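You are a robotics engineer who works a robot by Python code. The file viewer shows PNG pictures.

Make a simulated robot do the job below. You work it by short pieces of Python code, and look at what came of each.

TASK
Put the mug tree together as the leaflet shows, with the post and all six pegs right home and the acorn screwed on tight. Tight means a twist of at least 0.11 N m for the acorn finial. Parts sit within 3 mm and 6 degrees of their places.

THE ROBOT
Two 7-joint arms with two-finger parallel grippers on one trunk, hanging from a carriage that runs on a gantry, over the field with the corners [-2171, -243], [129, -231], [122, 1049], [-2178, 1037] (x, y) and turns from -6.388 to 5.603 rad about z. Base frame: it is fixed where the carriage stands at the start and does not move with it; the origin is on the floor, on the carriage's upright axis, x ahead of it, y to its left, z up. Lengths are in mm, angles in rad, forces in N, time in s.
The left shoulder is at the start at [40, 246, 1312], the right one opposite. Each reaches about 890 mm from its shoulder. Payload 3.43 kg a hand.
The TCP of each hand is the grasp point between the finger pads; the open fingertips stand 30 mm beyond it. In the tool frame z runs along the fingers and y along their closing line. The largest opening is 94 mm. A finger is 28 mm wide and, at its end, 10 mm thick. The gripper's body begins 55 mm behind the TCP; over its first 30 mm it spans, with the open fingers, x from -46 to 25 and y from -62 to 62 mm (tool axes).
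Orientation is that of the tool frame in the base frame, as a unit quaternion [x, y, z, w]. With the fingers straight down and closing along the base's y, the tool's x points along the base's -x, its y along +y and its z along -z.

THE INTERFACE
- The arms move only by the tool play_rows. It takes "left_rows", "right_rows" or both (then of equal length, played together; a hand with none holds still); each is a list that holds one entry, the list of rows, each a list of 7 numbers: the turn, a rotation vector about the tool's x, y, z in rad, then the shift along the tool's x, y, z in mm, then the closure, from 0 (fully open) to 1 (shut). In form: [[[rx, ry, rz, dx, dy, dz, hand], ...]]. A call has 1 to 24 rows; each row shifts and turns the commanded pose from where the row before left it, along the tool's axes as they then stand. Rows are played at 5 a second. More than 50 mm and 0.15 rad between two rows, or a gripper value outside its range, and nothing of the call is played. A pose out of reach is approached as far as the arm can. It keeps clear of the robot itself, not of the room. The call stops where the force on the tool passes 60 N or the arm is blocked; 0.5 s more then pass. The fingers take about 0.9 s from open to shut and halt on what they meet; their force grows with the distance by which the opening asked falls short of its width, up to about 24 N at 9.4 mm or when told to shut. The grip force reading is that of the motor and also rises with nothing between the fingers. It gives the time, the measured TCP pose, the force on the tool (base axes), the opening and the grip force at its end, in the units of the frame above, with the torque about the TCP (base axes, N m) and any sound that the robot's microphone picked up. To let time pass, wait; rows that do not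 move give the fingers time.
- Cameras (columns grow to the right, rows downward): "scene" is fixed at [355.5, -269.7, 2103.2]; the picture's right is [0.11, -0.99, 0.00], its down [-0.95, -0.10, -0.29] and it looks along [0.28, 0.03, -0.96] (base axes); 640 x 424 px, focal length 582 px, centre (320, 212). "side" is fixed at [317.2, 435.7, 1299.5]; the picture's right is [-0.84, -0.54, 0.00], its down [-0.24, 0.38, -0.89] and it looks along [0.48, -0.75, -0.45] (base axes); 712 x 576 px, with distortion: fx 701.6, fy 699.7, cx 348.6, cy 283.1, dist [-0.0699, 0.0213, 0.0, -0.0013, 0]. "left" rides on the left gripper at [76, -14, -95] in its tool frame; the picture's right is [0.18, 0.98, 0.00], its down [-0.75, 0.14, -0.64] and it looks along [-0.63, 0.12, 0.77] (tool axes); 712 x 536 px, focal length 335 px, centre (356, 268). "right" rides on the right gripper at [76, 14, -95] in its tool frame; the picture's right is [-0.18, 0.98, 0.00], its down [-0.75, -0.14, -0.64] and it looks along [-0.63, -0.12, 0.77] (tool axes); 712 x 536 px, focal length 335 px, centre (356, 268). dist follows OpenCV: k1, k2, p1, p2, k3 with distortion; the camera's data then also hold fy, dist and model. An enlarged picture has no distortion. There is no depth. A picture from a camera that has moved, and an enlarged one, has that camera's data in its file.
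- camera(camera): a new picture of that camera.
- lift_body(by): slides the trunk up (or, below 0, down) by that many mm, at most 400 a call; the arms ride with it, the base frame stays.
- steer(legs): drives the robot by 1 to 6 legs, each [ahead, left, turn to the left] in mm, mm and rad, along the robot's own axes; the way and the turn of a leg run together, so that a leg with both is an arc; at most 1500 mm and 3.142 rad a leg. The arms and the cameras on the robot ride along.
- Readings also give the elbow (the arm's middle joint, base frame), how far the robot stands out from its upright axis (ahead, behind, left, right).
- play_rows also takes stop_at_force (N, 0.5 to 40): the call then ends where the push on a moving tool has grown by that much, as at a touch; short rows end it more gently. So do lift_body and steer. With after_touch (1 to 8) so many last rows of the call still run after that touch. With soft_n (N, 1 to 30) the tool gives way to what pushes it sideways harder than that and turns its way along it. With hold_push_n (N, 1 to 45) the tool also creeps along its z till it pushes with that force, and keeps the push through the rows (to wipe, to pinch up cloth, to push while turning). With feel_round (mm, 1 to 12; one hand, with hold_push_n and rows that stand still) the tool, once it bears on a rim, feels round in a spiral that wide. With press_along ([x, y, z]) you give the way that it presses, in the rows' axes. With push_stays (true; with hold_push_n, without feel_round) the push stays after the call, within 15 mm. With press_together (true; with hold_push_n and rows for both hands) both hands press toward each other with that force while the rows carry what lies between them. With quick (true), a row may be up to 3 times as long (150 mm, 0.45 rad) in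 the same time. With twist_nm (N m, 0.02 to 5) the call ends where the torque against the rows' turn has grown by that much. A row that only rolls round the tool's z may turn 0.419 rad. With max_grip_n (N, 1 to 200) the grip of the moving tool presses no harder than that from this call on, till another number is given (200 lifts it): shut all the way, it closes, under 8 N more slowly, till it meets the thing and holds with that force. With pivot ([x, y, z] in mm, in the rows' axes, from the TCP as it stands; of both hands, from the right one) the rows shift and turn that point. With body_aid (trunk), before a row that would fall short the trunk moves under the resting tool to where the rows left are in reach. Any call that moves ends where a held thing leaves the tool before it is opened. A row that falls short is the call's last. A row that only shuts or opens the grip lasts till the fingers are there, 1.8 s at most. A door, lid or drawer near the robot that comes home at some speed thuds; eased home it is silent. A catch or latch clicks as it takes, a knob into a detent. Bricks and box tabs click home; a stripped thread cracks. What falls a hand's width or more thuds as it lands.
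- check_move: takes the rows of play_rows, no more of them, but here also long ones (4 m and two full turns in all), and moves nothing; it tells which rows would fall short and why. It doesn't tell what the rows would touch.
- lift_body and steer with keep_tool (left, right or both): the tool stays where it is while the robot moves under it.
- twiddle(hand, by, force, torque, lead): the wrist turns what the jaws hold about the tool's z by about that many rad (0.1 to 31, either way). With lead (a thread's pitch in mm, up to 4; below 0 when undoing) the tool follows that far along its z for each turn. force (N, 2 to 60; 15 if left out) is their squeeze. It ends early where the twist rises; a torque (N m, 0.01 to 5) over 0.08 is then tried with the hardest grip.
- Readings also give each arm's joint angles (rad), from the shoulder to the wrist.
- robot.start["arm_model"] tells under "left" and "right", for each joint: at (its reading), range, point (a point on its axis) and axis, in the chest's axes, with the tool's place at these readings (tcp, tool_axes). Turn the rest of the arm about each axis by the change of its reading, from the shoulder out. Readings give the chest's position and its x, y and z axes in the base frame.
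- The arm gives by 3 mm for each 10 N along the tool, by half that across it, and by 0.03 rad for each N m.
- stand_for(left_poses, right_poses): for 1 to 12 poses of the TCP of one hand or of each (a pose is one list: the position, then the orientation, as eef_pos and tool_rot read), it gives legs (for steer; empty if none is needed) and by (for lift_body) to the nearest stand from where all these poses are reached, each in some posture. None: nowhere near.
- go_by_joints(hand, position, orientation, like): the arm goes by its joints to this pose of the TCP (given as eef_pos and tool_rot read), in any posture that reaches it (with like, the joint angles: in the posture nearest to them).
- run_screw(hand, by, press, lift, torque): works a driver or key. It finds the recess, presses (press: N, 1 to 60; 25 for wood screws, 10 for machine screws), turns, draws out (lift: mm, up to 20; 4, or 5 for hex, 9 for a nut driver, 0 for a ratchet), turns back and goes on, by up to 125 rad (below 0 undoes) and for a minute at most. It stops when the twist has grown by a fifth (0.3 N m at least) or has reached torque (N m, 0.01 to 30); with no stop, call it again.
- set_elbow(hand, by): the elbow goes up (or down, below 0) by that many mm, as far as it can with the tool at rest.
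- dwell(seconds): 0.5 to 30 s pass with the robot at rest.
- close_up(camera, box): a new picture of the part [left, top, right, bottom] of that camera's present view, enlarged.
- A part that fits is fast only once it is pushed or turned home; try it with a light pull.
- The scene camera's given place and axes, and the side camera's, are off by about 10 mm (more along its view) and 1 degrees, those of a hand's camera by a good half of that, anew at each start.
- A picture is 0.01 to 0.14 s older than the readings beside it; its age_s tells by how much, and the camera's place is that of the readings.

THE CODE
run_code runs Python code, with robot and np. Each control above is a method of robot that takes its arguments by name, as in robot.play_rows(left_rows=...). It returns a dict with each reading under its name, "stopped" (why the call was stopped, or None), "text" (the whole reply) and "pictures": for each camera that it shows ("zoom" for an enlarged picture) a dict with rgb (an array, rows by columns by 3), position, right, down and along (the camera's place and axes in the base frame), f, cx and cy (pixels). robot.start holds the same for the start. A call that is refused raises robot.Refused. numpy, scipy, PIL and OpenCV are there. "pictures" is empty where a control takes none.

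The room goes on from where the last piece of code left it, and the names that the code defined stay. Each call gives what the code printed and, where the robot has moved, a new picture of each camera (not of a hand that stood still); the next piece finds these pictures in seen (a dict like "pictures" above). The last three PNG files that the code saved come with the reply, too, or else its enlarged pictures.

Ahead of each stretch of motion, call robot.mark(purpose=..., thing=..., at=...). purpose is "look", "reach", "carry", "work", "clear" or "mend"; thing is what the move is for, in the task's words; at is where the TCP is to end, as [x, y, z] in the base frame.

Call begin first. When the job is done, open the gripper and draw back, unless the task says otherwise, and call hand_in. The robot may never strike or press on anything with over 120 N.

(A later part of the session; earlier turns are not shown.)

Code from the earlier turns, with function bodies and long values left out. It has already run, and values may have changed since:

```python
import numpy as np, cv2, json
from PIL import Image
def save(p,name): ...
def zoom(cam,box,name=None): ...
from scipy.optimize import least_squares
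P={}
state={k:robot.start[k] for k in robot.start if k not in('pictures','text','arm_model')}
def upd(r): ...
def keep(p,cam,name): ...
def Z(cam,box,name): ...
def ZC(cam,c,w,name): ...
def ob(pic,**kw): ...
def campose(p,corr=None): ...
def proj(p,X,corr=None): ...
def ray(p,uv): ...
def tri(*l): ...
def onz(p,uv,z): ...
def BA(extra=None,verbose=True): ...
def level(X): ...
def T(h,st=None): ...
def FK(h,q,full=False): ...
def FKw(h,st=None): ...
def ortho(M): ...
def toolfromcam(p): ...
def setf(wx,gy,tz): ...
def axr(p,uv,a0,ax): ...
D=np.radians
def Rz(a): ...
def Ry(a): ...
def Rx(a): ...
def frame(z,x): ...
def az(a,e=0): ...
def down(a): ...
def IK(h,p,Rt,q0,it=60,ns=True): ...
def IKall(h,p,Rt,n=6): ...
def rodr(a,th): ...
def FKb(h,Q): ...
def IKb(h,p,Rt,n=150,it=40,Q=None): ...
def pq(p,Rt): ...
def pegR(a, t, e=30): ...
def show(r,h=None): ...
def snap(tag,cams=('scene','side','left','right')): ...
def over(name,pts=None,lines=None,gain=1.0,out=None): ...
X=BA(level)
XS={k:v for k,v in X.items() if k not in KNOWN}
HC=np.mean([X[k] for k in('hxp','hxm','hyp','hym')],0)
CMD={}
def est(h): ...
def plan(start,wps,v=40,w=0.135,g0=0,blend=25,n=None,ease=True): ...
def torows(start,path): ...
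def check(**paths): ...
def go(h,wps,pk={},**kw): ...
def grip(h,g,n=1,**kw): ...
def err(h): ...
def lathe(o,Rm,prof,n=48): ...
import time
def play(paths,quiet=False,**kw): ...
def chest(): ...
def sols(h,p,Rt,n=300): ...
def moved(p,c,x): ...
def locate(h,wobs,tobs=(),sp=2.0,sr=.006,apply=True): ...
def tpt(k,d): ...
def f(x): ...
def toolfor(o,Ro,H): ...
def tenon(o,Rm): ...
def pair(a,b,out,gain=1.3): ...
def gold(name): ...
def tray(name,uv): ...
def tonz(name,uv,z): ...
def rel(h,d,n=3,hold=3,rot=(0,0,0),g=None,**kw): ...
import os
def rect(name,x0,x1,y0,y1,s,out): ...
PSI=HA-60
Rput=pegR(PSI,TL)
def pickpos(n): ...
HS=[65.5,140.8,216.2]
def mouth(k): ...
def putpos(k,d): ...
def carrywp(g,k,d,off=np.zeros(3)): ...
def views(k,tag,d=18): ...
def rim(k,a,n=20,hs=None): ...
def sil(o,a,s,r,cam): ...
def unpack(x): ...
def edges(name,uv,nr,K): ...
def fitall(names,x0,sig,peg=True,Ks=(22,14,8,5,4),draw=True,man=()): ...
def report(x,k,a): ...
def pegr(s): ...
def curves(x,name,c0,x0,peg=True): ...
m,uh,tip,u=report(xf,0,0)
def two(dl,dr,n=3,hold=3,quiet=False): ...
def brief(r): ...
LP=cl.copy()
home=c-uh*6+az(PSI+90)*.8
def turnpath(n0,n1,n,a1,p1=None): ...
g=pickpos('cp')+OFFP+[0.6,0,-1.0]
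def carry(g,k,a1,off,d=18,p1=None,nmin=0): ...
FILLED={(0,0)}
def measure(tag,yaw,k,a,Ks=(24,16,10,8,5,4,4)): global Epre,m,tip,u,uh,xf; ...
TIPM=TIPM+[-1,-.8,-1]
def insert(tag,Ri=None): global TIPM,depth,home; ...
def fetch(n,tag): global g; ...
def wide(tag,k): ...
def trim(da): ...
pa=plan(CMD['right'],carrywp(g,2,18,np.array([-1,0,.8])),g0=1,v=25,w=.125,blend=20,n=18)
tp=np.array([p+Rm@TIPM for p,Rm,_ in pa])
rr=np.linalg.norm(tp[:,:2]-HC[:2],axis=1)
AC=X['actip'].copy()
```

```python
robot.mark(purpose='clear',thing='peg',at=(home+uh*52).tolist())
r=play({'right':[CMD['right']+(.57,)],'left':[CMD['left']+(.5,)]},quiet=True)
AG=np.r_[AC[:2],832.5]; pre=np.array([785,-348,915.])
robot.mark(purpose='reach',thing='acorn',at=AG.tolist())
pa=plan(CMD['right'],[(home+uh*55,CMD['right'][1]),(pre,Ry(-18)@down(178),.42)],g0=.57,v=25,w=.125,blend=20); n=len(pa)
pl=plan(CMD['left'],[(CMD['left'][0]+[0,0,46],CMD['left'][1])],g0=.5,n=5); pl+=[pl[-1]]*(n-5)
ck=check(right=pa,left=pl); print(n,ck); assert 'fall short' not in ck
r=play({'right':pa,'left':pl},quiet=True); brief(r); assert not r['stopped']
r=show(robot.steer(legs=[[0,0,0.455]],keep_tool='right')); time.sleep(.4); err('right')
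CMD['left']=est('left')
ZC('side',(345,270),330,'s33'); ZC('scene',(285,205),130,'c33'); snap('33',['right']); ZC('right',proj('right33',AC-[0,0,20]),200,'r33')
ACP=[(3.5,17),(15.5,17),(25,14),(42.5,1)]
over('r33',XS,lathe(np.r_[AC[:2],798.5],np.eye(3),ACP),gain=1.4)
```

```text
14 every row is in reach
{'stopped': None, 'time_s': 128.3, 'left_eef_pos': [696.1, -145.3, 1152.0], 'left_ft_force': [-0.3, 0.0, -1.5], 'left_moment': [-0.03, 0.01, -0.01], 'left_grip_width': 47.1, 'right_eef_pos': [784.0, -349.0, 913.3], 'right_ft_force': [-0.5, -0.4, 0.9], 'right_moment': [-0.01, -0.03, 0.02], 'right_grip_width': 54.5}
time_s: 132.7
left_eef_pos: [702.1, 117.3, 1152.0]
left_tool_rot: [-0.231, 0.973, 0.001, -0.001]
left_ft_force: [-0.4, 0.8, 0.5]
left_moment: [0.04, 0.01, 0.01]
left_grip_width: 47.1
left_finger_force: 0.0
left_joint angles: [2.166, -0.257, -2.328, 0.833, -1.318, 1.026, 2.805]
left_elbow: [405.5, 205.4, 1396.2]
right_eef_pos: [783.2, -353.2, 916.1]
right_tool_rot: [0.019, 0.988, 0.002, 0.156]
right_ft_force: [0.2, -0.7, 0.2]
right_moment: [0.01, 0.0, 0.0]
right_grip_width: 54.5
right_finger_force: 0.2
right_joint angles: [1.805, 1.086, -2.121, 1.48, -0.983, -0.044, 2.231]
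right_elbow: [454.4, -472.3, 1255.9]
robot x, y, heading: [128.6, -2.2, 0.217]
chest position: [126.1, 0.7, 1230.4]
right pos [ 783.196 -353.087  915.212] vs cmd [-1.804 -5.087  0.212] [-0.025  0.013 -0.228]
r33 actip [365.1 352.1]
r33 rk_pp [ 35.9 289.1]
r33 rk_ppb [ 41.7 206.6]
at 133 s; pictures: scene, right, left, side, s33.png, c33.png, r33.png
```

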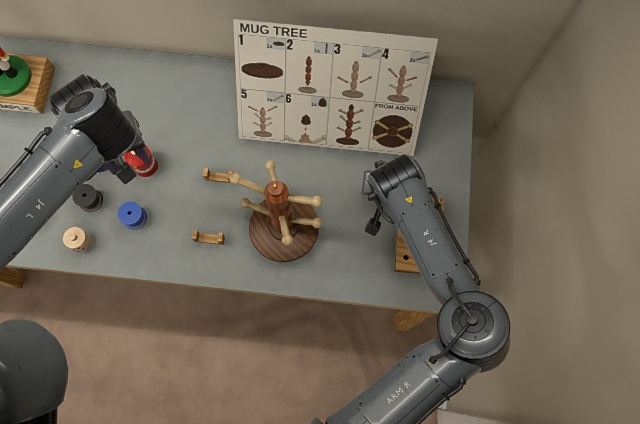

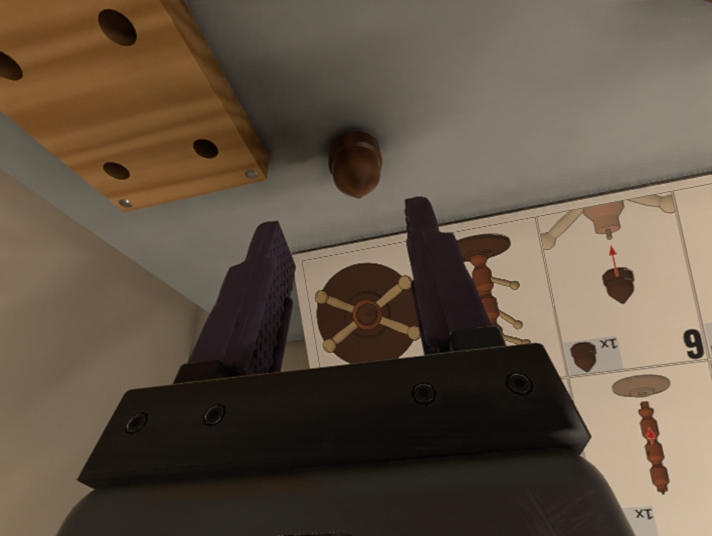

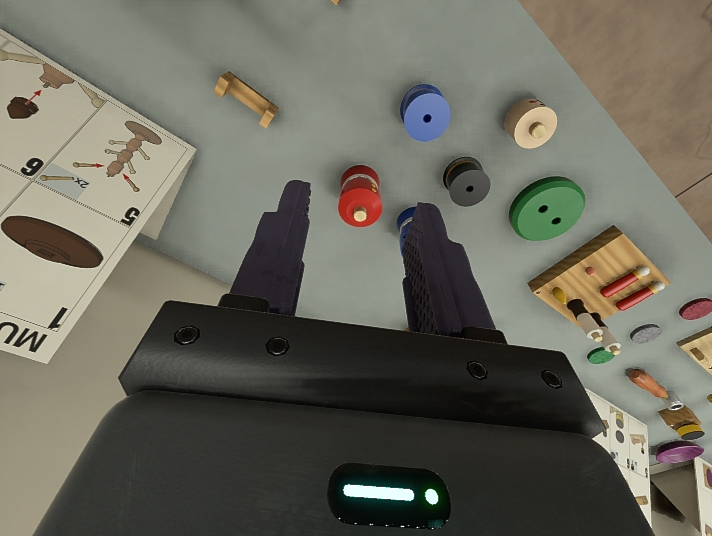

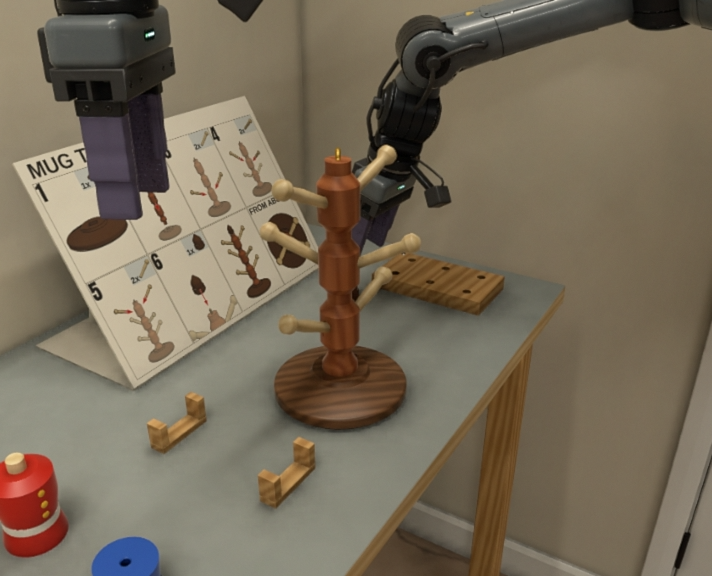

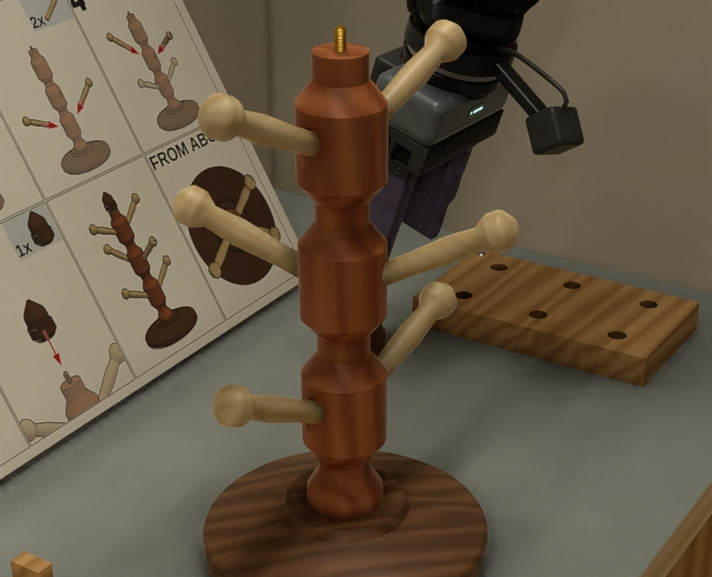

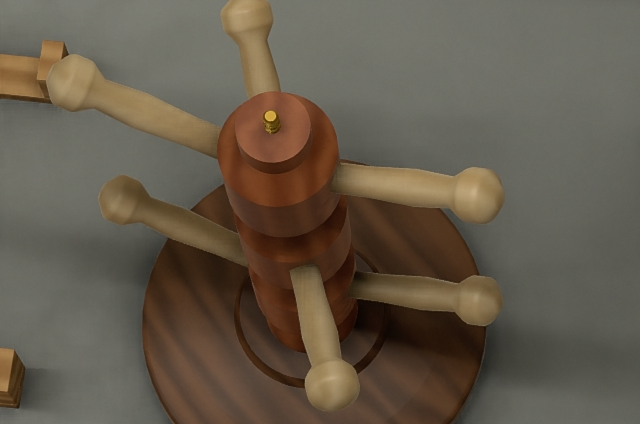

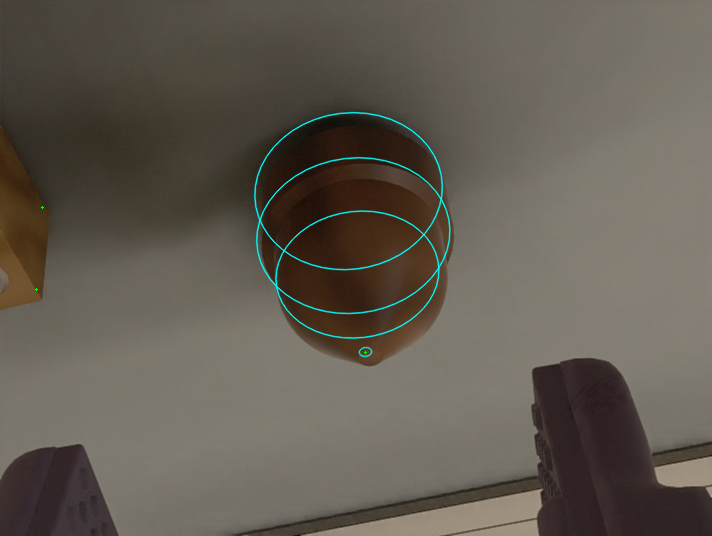

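```python
ST=tri(('s33',(340,28)),('c33',(270.5,116.5))); print('stud',ST)
for n,k,a,b in(('3a',2,(445,42),(478,194)),('3b',2,(221,117),(75,82)),('2a',1,(497,231),(332,385)),('2b',1,(194,206),(247,16)),('1a',0,(438,300),(478,300)),('1b',0,(233,406),(124,199))):
    B=tri(('s33',a),('c33',b)); d=B-ST; rr=np.hypot(d[0],d[1])-23; dz=B[2]-HC[2]-HS[k]; print(n,'len',np.hypot(rr,dz).round(1),'elev',np.degrees(np.arctan2(dz,rr)).round(1),'az',np.degrees(np.arctan2(d[1],d[0])).round(1))
CMD['right']=(est('right')[0],CMD['right'][1])
AG=np.r_[AC[:2]+[1.0,1.0],834.0]; Rac=down(178)
robot.mark(purpose='reach',thing='acorn',at=AG.tolist())
r=go('right',[(AG+[0,0,42],Rac),(AG,Rac)],dict(v=18,w=.11,blend=15),quiet=True); brief(r); time.sleep(.3); err('right')
ZC('right',(345,235),260,'r34'); over('r34',XS,lathe(np.r_[AC[:2],798.5],np.eye(3),ACP),gain=1.7)
c,Rt=toolfromcam('r34'); over('r34',None,lathe(c+Rt@[0,0,33.5],Rt@Rx(180),ACP),gain=1.7,out='b')
```

```text
stud [ 696.08  -144.326 1098.907]
3a len 62.6 elev 24.7 az -99.9
3b len 62.5 elev 25.3 az 80.3
2a len 63.1 elev 25.8 az -160.0
2b len 62.4 elev 25.8 az 19.8
1a len 62.6 elev 25.9 az -100.0
1b len 62.5 elev 25.2 az 79.7
{'stopped': None, 'time_s': 134.6, 'left_eef_pos': [702.0, 117.3, 1152.0], 'left_ft_force': [1.0, 0.6, 0.8], 'left_moment': [0.03, 0.01, -0.02], 'left_grip_width': 47.1, 'right_eef_pos': [813.0, -348.4, 832.5], 'right_ft_force': [0.4, -0.7, 0.1], 'right_moment': [-0.01, 0.02, -0.02], 'right_grip_width': 54.5}
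right pos [ 812.715 -347.546  832.262] vs cmd [-1.261 -0.001 -1.738] [ 0.203 -0.088 -0.086]
r34 actip [344.  437.6]
r34 rk_ppb [ 29.1 276.4]
at 135 s; pictures: scene, right, side, r34.png, b.png
```

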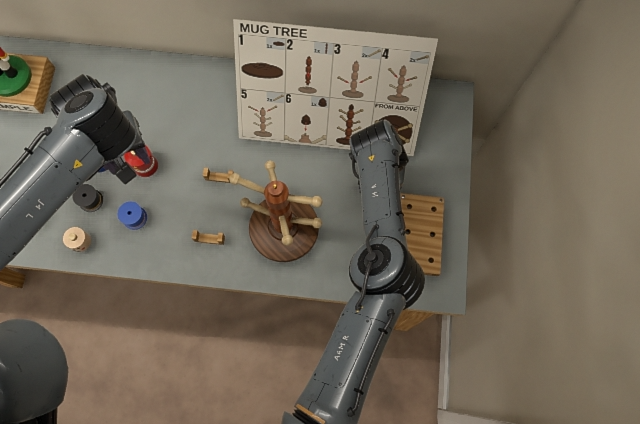

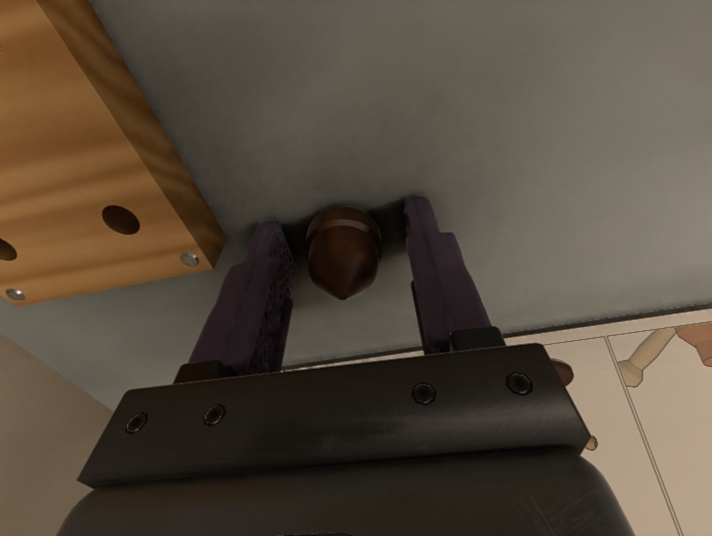

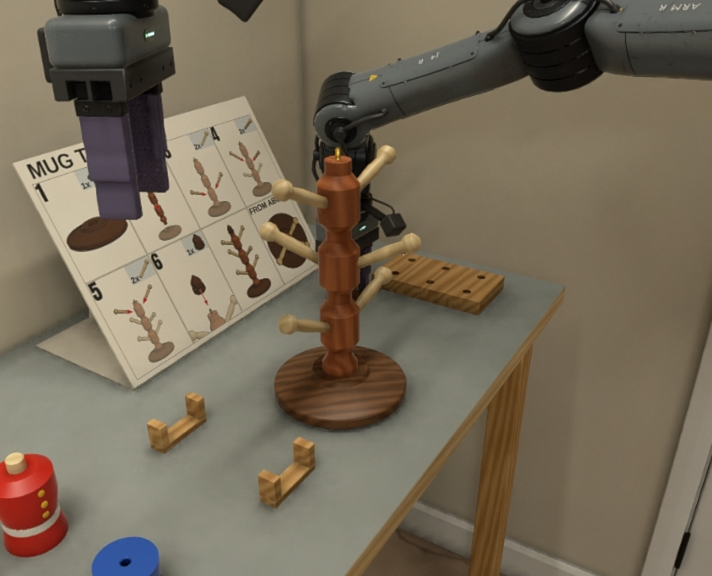

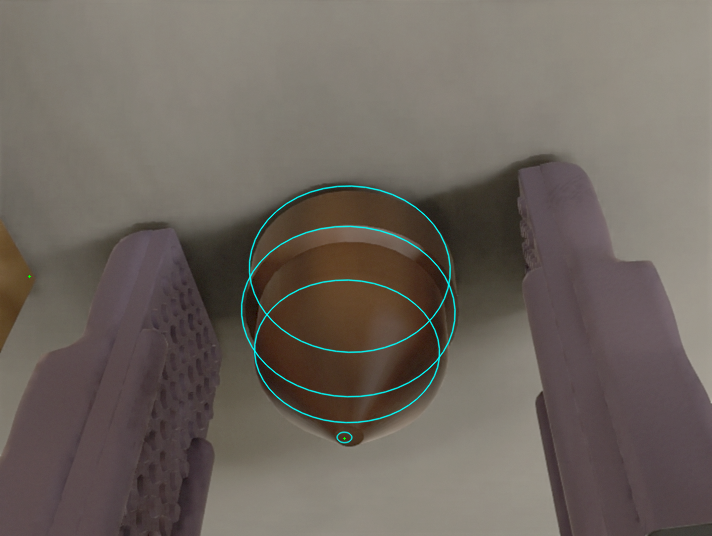

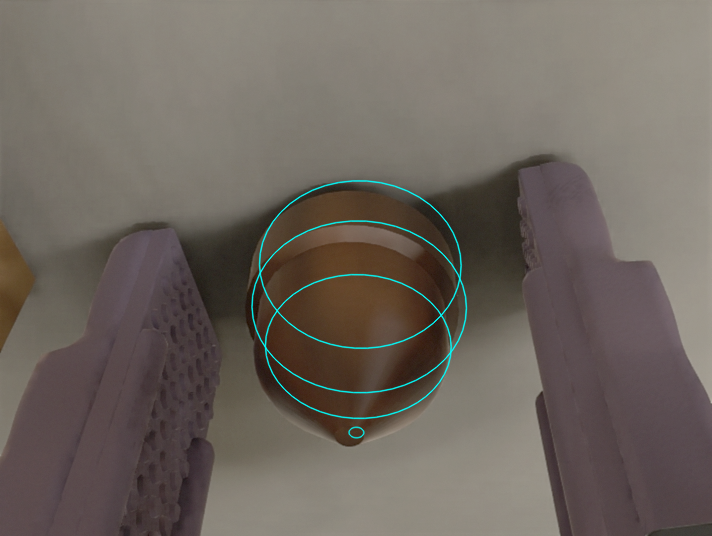

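```python
r=play({'right':[(AG+[0,-.8,0],Rac,1.0)]*1+[(AG+[0,-.8,0],Rac,1.0)]*4},quiet=True); brief(r); print(r['right_finger_force'])
assert 31<r['right_grip_width']<36
AT=np.r_[ST[:2],1100+33+9]+[1.5,0,1.5]; Rat=down(200)
robot.mark(purpose='carry',thing='acorn',at=(AT-[0,0,14]).tolist())
wp=[(AG+[-10,10,130],Rac),(np.array([765,-275,1150.]),down(190)),(AT+[0,0,14],Rat),(AT,Rat)]
pa=plan(CMD['right'],wp,g0=1,v=32,blend=25)
for p,Rm,_ in pa: print(p.round(),(p+Rm@[90,14,-110]).round())
r=go('right',wp,dict(v=32,blend=25)); time.sleep(.4); err('right')
ZC('side',(338,140),120,'s35'); ZC('right',(345,215),200,'r35'); ZC('scene',(278,185),106,'c35')
for n in('s35','r35','c35'): over(n,{'st':ST},gain=1.5)
```

```text
{'stopped': None, 'time_s': 136.1, 'left_eef_pos': [702.0, 117.2, 1152.0], 'left_ft_force': [0.7, -0.1, 0.1], 'left_mean force': [-0.06, -0.25, 0.05], 'left_moment': [0.0, 0.04, -0.05], 'left_grip_width': 47.1, 'right_eef_pos': [812.7, -348.1, 833.5], 'right_ft_force': [0.1, -0.1, 0.4], 'right_mean force': [-0.41, 0.03, -0.21], 'right_moment': [0.01, 0.03, -0.01], 'right_grip_width': 32.7}
23.9
[ 813. -347.  850.] [ 723. -330.  960.]
[ 810. -344.  881.] [ 721. -327.  991.]
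[ 808. -342.  912.] [ 718. -325. 1022.]
[ 806. -339.  944.] [ 716. -322. 1054.]
[ 802. -334.  974.] [ 712. -318. 1084.]
[ 796. -324. 1004.] [ 706. -311. 1114.]
[ 790. -314. 1033.] [ 699. -304. 1143.]
[ 783. -304. 1062.] [ 693. -297. 1172.]
[ 777. -295. 1092.] [ 686. -290. 1202.]
[ 771. -285. 1121.] [ 680. -284. 1231.]
[ 764. -272. 1146.] [ 673. -274. 1256.]
[ 750. -247. 1152.] [ 659. -252. 1262.]
[ 736. -219. 1153.] [ 645. -227. 1263.]
[ 722. -191. 1155.] [ 631. -203. 1265.]
[ 707. -163. 1156.] [ 617. -178. 1266.]
[ 699. -148. 1151.] [ 610. -165. 1261.]
[ 698. -144. 1144.] [ 608. -162. 1254.]
time_s: 139.9
right_eef_pos: [696.4, -144.1, 1144.1]
right_tool_rot: [-0.172, 0.985, 0.002, 0.002]
right_ft_force: [0.0, -0.3, -0.5]
right_moment: [0.01, 0.0, -0.05]
right_grip_width: 32.7
right_finger_force: 24.1
right_joint angles: [2.393, 0.548, -2.323, 1.614, -1.293, 0.665, 2.344]
right_elbow: [469.2, -338.9, 1434.3]
right joints allow a turn about the tool's z of: [0.698, -5.411]
robot x, y, heading: [128.6, -2.3, 0.217]
chest position: [125.9, 0.7, 1230.0]
right pos [ 697.13  -143.807 1144.146] vs cmd [-0.45   0.519  0.646] [ 0.223 -0.188 -0.188]
s35 st [357.8 343.9]
r35 st [358. 267.]
c35 st [300.8 213.4]
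at 140 s; pictures: scene, right, side, s35.png, r35.png, c35.png
```

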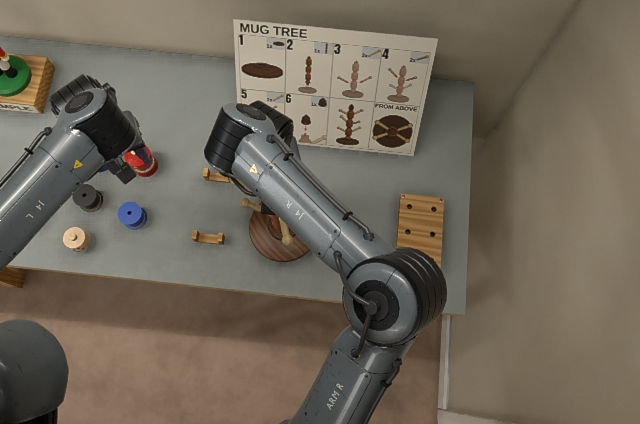

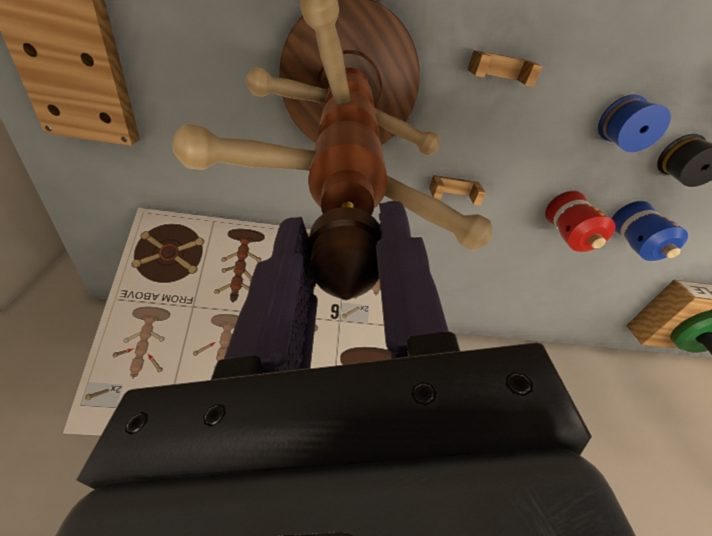

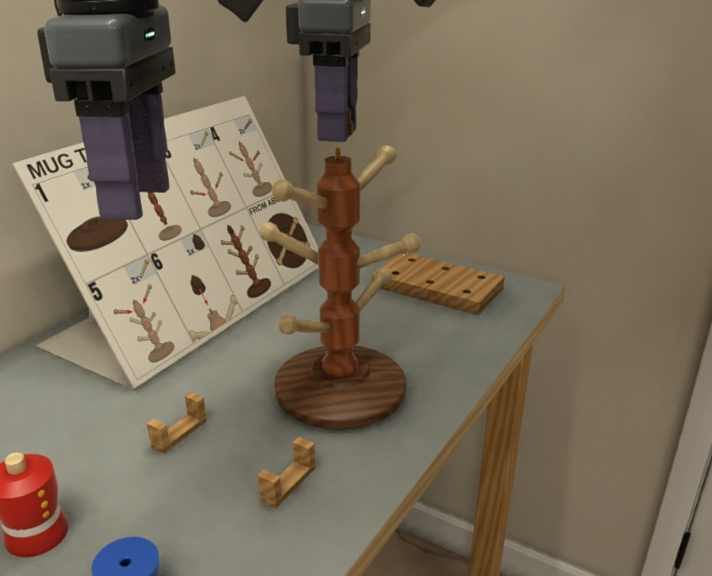

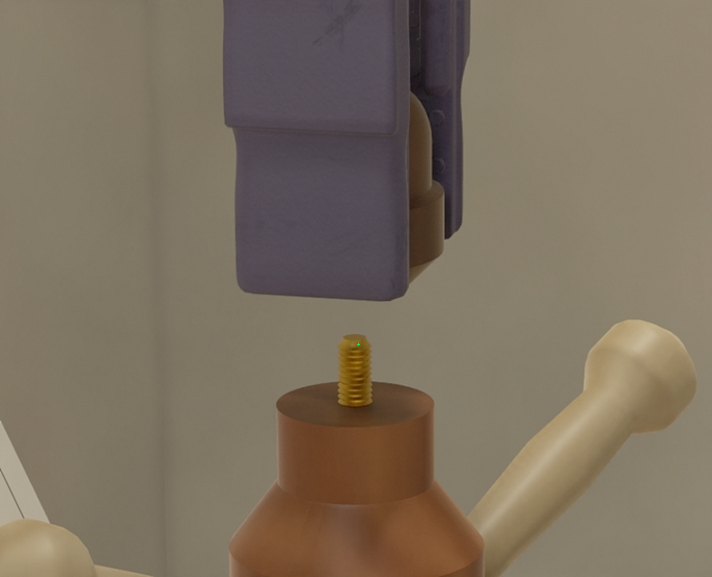

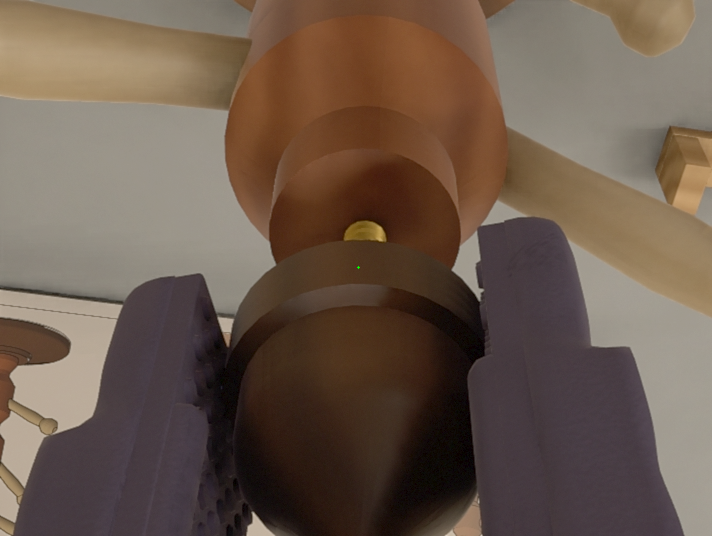

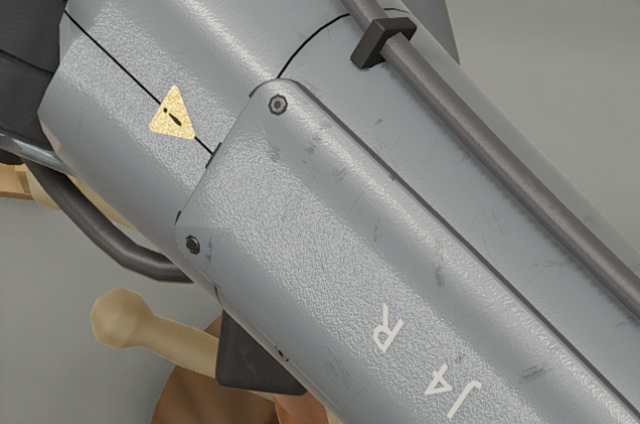

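```python
ZC('right',(345,225),240,'r36')
c0,Rt=est('right')
def arc(C,r,a0,a1,n=13): 
    t=D(np.linspace(a0,a1,n)); return C+r*np.c_[np.cos(t),np.sin(t),0*t]
Zv=np.array([0,0,1.])
def cur2(x,n):
    A=x[:3]; Tp=x[3:6]; p=P[n]; out=[]
    if p['cam']=='right':
        p=moved(p,c0,np.r_[x[6:9],0,0,0])
        out=[arc(A+Zv*x[9],x[11],150,230),arc(A+Zv*x[10],x[11],135,245),arc(Tp,14,100,280),arc(Tp-Zv*26.5,22.9,110,270)]
    else:
        cam=campose(p)[0]; s=np.linspace(5,14,5)
        e=sil(A,Zv,s,np.full(5,x[11]),cam); e=max(e,key=lambda c:proj(p,c)[0,0])
        out=[e,arc(A+Zv*x[9],x[11],168,200,6),arc(A+Zv*x[10],x[11],168,200,6),arc(Tp,14,40,206)]+sil(Tp,Zv,-s+3,np.full(5,14.),cam)
    return [proj(p,c) for c in out]
x0=np.r_[c0-[0,0,32.5],ST[:2],1088.7,-1,-1,0,3.5,15.5,16.9]; sg=np.r_[3,3,3,.7,.7,1,2,2,2,.01,.7,.1]; x=x0.copy()
for K in(10,8,5,4,3):
    M={}
    for n in('r36','s35'):
        cv=cur2(x,n); uv=np.vstack(cv); tg=np.vstack([np.gradient(c,axis=0) for c in cv]); nr=np.c_[-tg[:,1],tg[:,0]]; nr/=np.linalg.norm(nr,axis=1,keepdims=True); M[n]=(*edges(n,uv,nr,K),nr)
    def f(x):
        ta=Rt.T@(x[:3]-c0-x[6:9])
        return np.concatenate([((np.vstack(cur2(x,n))-M[n][0])*M[n][2]).sum(1)[M[n][1]] for n in M]+[(x-x0)/sg,[ta[0]/1,ta[1]/.5,(ta[2]-32.7)/1]])
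    s=least_squares(f,x,loss='cauchy',f_scale=max(1,K/4),x_scale=sg); x=s.x
print(x,np.median(abs(s.fun))); print('acorn in tool',Rt.T@(x[:3]-c0-x[6:9]),'acorn - post top',x[:3]-x[3:6]); xa=x
for n in M:
    im=np.clip((P[n]['rgb']/255.)**.6*255,0,255).astype(np.uint8).copy()
    for q in np.vstack(cur2(x,n)): cv2.circle(im,(int(q[0]*8),int(q[1]*8)),10,(0,255,255),-1,cv2.LINE_AA,3)
    Image.fromarray(im).save(n+'.png')
```

```text
[ 698.011 -144.098 1112.36   696.663 -144.208 1088.07    -0.638   -0.864   -0.169    3.5     13.484   16.89 ] 0.09717169596137865
acorn in tool [-1.483 -0.057 31.624] acorn - post top [ 1.348  0.11  24.29 ]
at 140 s; pictures: r36.png, s35.png
```

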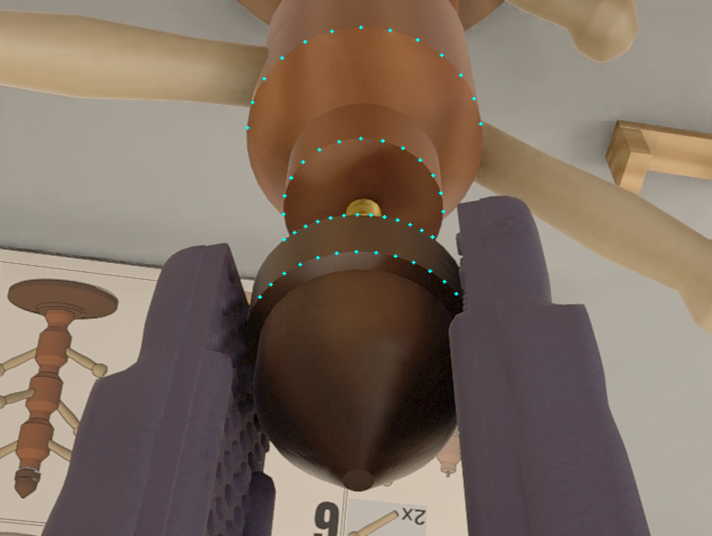

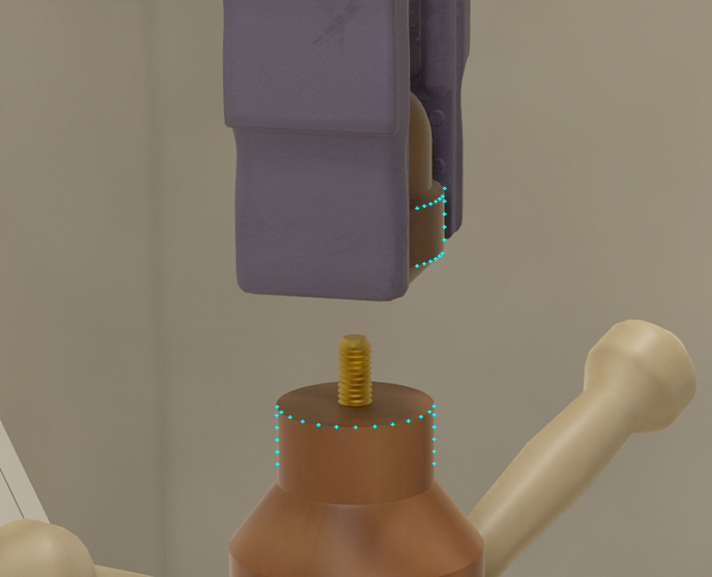

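```python
Cpre=CMD['right']; Epre=c0.copy(); b=Cpre[0]+[-1.35,-.1,0]
robot.mark(purpose='work',thing='acorn',at=(b-[0,0,16]).tolist())
pa=[(b-[0,0,d],Rat,1.) for d in(3,6,8.5,10.5,12,13.5,15,16.5,18,19.5,21)]
r=play({'right':pa},stop_at_force=3); print(est('right')[0]-Epre)
CMD['right']=(CMD['right'][0],Rat)
ZC('side',(338,140),120,'s37'); over('s37',gain=1.5); ZC('right',(345,225),240,'r37'); over('r37',gain=1.5)
```

```text
time_s: 141.6
right_eef_pos: [697.5, -145.2, 1132.9]
right_tool_rot: [-0.171, 0.985, 0.001, 0.001]
right_ft_force: [-0.1, 0.1, -0.1]
right_moment: [0.01, 0.01, -0.01]
right_grip_width: 32.7
right_finger_force: 23.9
right_joint angles: [2.374, 0.559, -2.316, 1.628, -1.279, 0.639, 2.358]
right_elbow: [472.5, -339.2, 1432.4]
right joints allow a turn about the tool's z of: [0.698, -5.411]
robot x, y, heading: [128.6, -2.3, 0.217]
chest position: [126.0, 0.6, 1230.0]
stopped in row 6 (right hand): the force on the tool changed by as much as was asked; the commanded pose now lies on the row's line, as far along as the tool got
[  0.036  -1.116 -11.361]
at 142 s; pictures: scene, right, side, s37.png, r37.png
```

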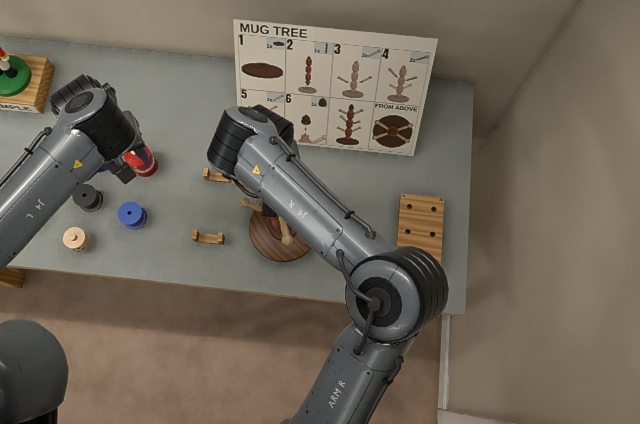

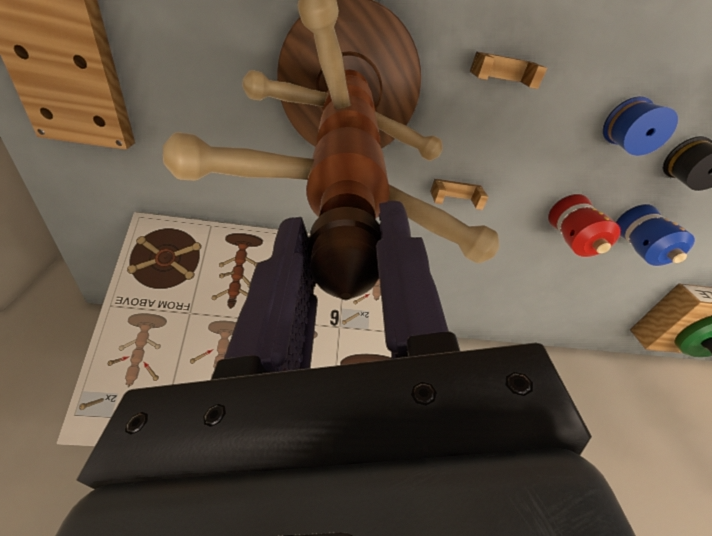

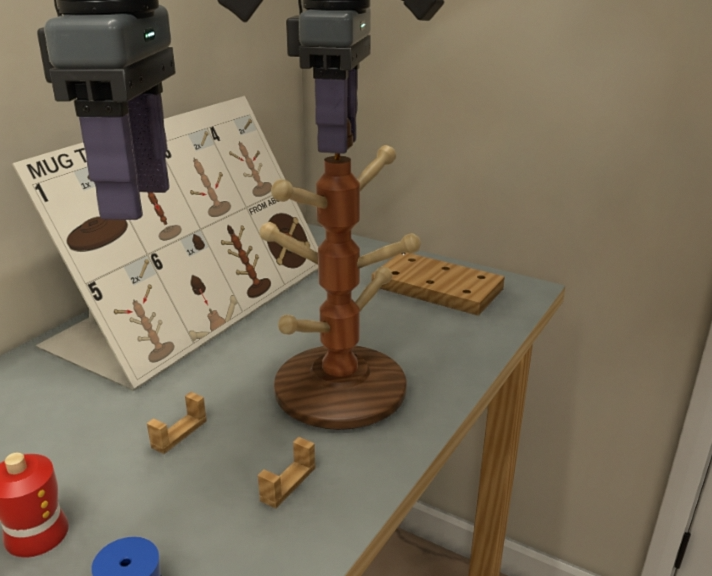

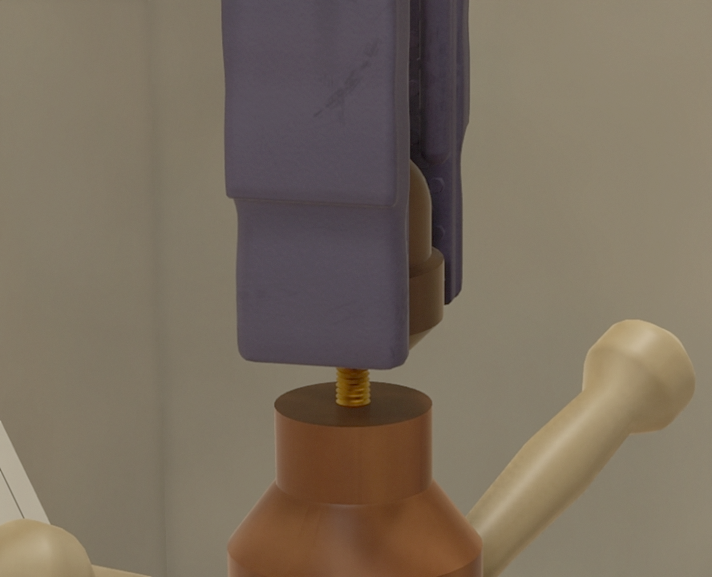

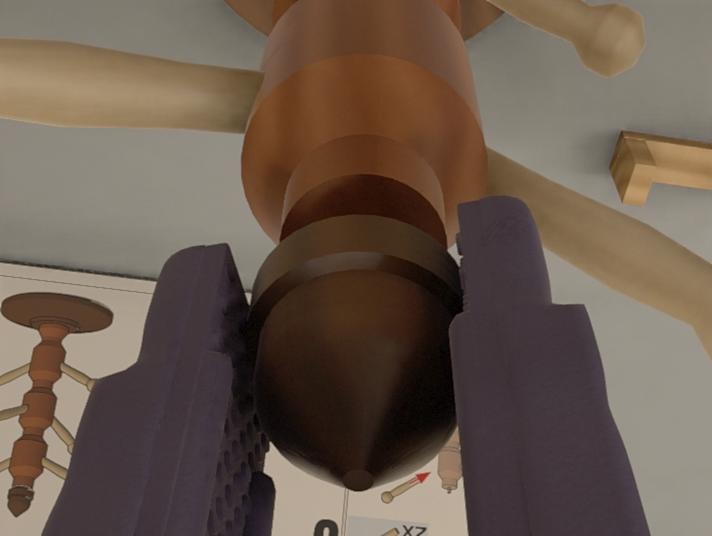

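```python
def fitac(nr_,ns_,xin,Ks=(10,8,5,4,3)):
    global c0,Rt
    c0,Rt=est('right'); x0=xin.copy(); x0[6:9]=x0[:3]-c0-Rt@[-1.48,0,31.6]; x=x0.copy()
    for K in Ks:
        M={}
        for n in(nr_,ns_):
            cv=cur2(x,n); uv=np.vstack(cv); tg=np.vstack([np.gradient(c,axis=0) for c in cv]); nr=np.c_[-tg[:,1],tg[:,0]]; nr/=np.linalg.norm(nr,axis=1,keepdims=True); M[n]=(*edges(n,uv,nr,K),nr)
        def f(x):
            ta=Rt.T@(x[:3]-c0-x[6:9])
            return np.concatenate([((np.vstack(cur2(x,n))-M[n][0])*M[n][2]).sum(1)[M[n][1]] for n in M]+[(x-x0)/sg,(ta-[-1.48,0,31.6])/1])
        s=least_squares(f,x,loss='cauchy',f_scale=max(1,K/4),x_scale=sg); x=s.x
    print(x,np.median(abs(s.fun)),'acorn - post top',x[:3]-x[3:6]); return x
xi=xa.copy(); xi[2]-=12.5; xb=fitac('r37','s37',xi)
print(robot.check_move(right_rows=[[[0,0,-.35,0,0,0,1]]*10+[[0,0,.35,0,0,0,1]]*11])['text'])
# acorn's lower profile from the first side picture
for uv in [(71,310),(27,374),(28,400),(115,402),(70,419),(70,397),(70,426)]: print(uv,axr('si_rack',uv,AC*[1,1,0],Zv))
over('si_rack',None,lathe(np.r_[AC[:2],798.5],np.eye(3),[(0,12),(5,16.9),(15,16.9),(42,2)]),gain=1.6,out='a')
```

```text
[ 698.159 -144.231 1100.428  697.089 -144.196 1088.052    0.789    0.199   -0.949    3.5     13.55    16.9  ] 0.08220936214486671 acorn - post top [ 1.07  -0.035 12.375]
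every row is in reach
(71, 310) [840.97   -0.202]
(27, 374) [813.713  16.695]
(28, 400) [802.392  16.385]
(115, 402) [801.55  -17.222]
(70, 419) [793.907   0.162]
(70, 397) [803.56    0.165]
(70, 426) [790.819   0.161]
at 142 s; pictures: scene, side, a.png
```

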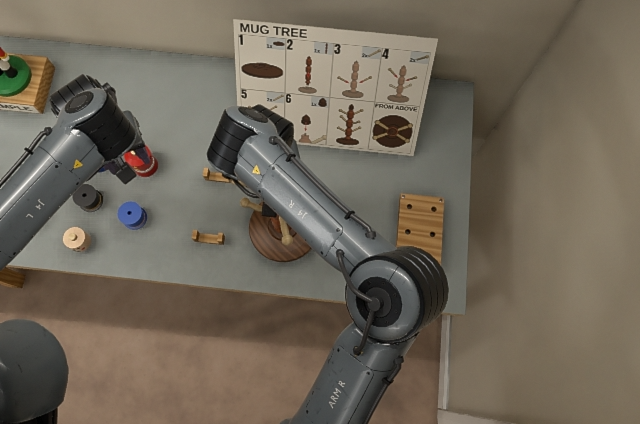

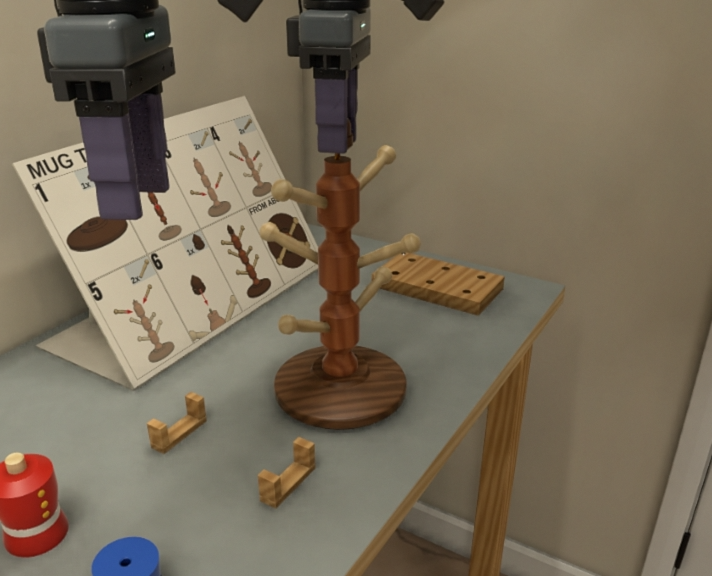

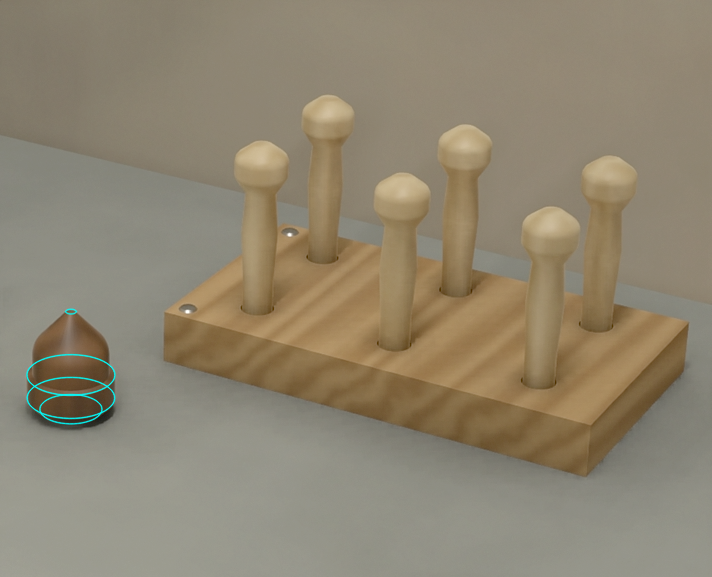

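```python
robot.mark(purpose='work',thing='acorn',at=(c0-[1,0,2]).tolist())
d=(Rat.T@np.array([-1.2,0,-.6])).tolist()
rows=[[0,0,0,*d,1]]+[[0,0,a,0,0,0,1] for a in[-.15]+[-.35]*8+[-.15]]
r=show(robot.play_rows(right_rows=[rows],pivot=[-1.2,0,0]),'right')
ZC('side',(338,140),120,'s38a')
rows=[[0,0,a,0,0,0,1] for a in[.1]+[.3]*10+[.1]]
r=show(robot.play_rows(right_rows=[rows],pivot=[-1.2,0,0],hold_push_n=4,twist_nm=.12),'right'); time.sleep(.3)
ZC('side',(338,140),120,'s38'); ZC('right',(345,225),240,'r38'); pair('s38a','s38','a',1.5)
xi=xb.copy(); xi[2]-=1; xi[0]-=.7; xc=fitac('r38','s38',xi); os.remove('s38a.png'); os.remove('s38.png')
```

```text
time_s: 144.2
right_eef_pos: [698.8, -144.8, 1130.9]
right_tool_rot: [0.989, 0.15, 0.0, 0.001]
right_ft_force: [-0.5, -0.1, -0.5]
right_moment: [0.02, -0.02, -0.01]
right_grip_width: 32.7
right_finger_force: 23.8
right_joint angles: [2.417, 0.518, -2.403, 1.639, -1.197, 0.682, -0.709]
right_elbow: [464.2, -332.7, 1442.3]
right joints allow a turn about the tool's z of: [3.665, -2.269]
robot x, y, heading: [128.6, -2.3, 0.217]
chest position: [126.4, -0.9, 1230.2]
time_s: 147.0
right_eef_pos: [695.5, -144.0, 1126.0]
right_tool_rot: [-0.118, 0.993, 0.001, 0.001]
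right_ft_force: [-1.7, -0.5, 5.0]
right_moment: [-0.01, 0.02, -0.01]
right_grip_width: 32.7
right_finger_force: 24.0
right_joint angles: [2.21, 0.641, -2.061, 1.59, -1.484, 0.499, 2.398]
right_elbow: [494.1, -355.7, 1390.7]
right joints allow a turn about the tool's z of: [0.524, -5.585]
robot x, y, heading: [128.6, -2.3, 0.217]
chest position: [126.6, -0.9, 1230.3]
[ 696.709 -144.068 1096.189  697.645 -144.255 1088.375   -0.172    0.919    2.338    3.5     13.702   16.925] 0.42320472905058115 acorn - post top [-0.935  0.187  7.815]
at 147 s; pictures: scene, right, side, r38.png, a.png
```

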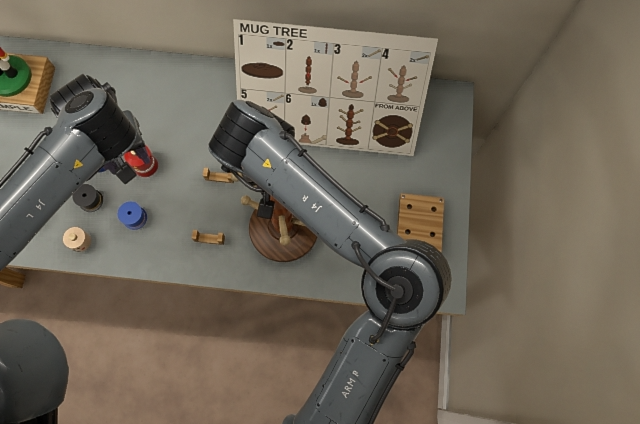

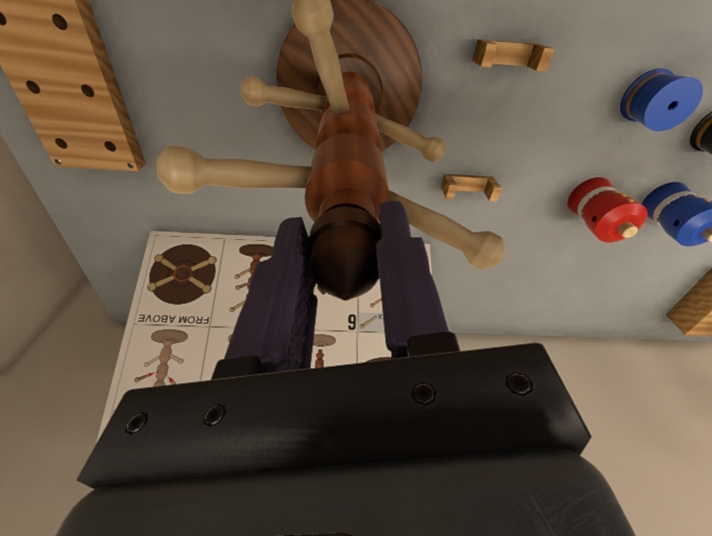

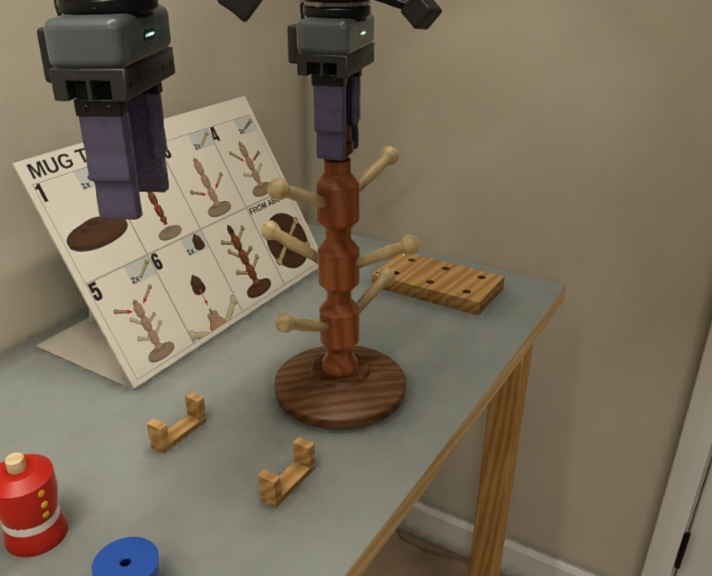

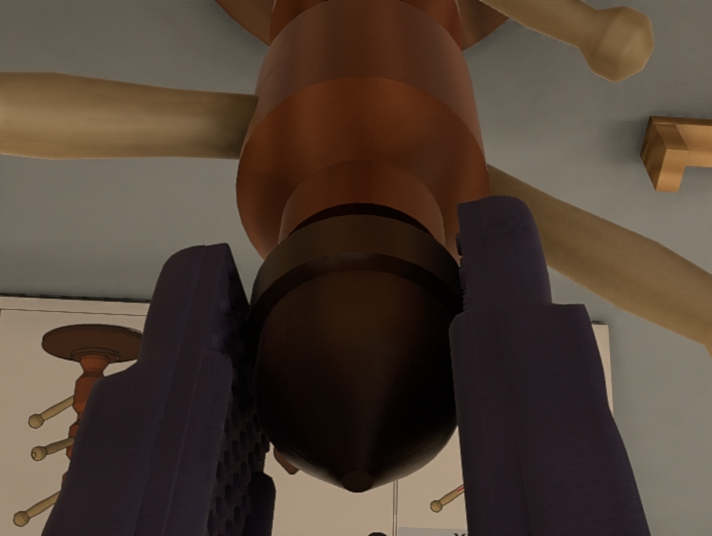

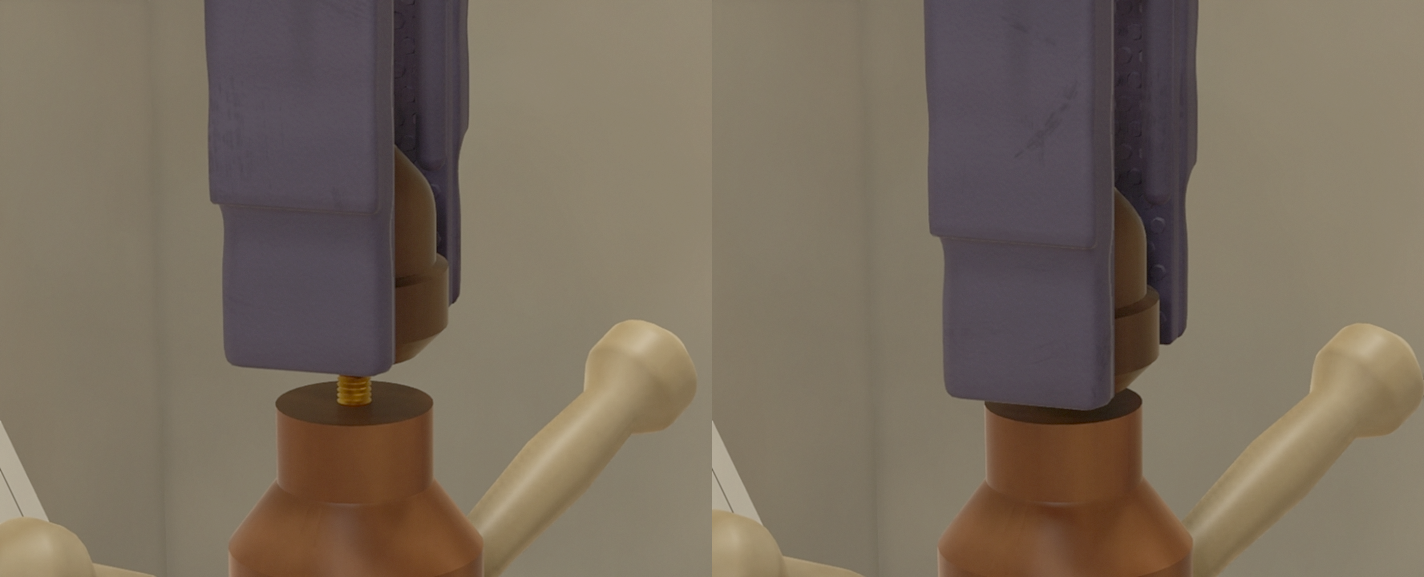

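```python
robot.mark(purpose='work',thing='acorn',at=[696,-144,1121])
r=show(robot.twiddle(hand='right',by=12,force=15,torque=0.18,lead=1.0),'right'); time.sleep(.3)
ZC('side',(338,140),120,'s39'); ZC('right',(345,225),240,'r39'); over('s39',gain=1.5); over('r39',gain=1.5)
```

```text
time_s: 177.1
right_eef_pos: [695.0, -146.5, 1123.4]
right_tool_rot: [-0.389, 0.921, 0.008, 0.001]
right_ft_force: [-0.9, 0.8, 0.1]
right_mean force: [-0.12, 0.42, -0.22]
right_moment: [0.02, 0.03, -0.03]
right_grip_width: 50.9
right_finger_force: 0.0
right_joint angles: [2.222, 0.646, -2.084, 1.6, -1.459, 0.513, 1.843]
right_elbow: [489.7, -358.6, 1392.3]
robot x, y, heading: [128.6, -2.3, 0.217]
chest position: [126.4, -0.9, 1230.1]
fingers rolled: 12.008
strokes: 5
at 177 s; pictures: scene, right, side, s39.png, r39.png
```

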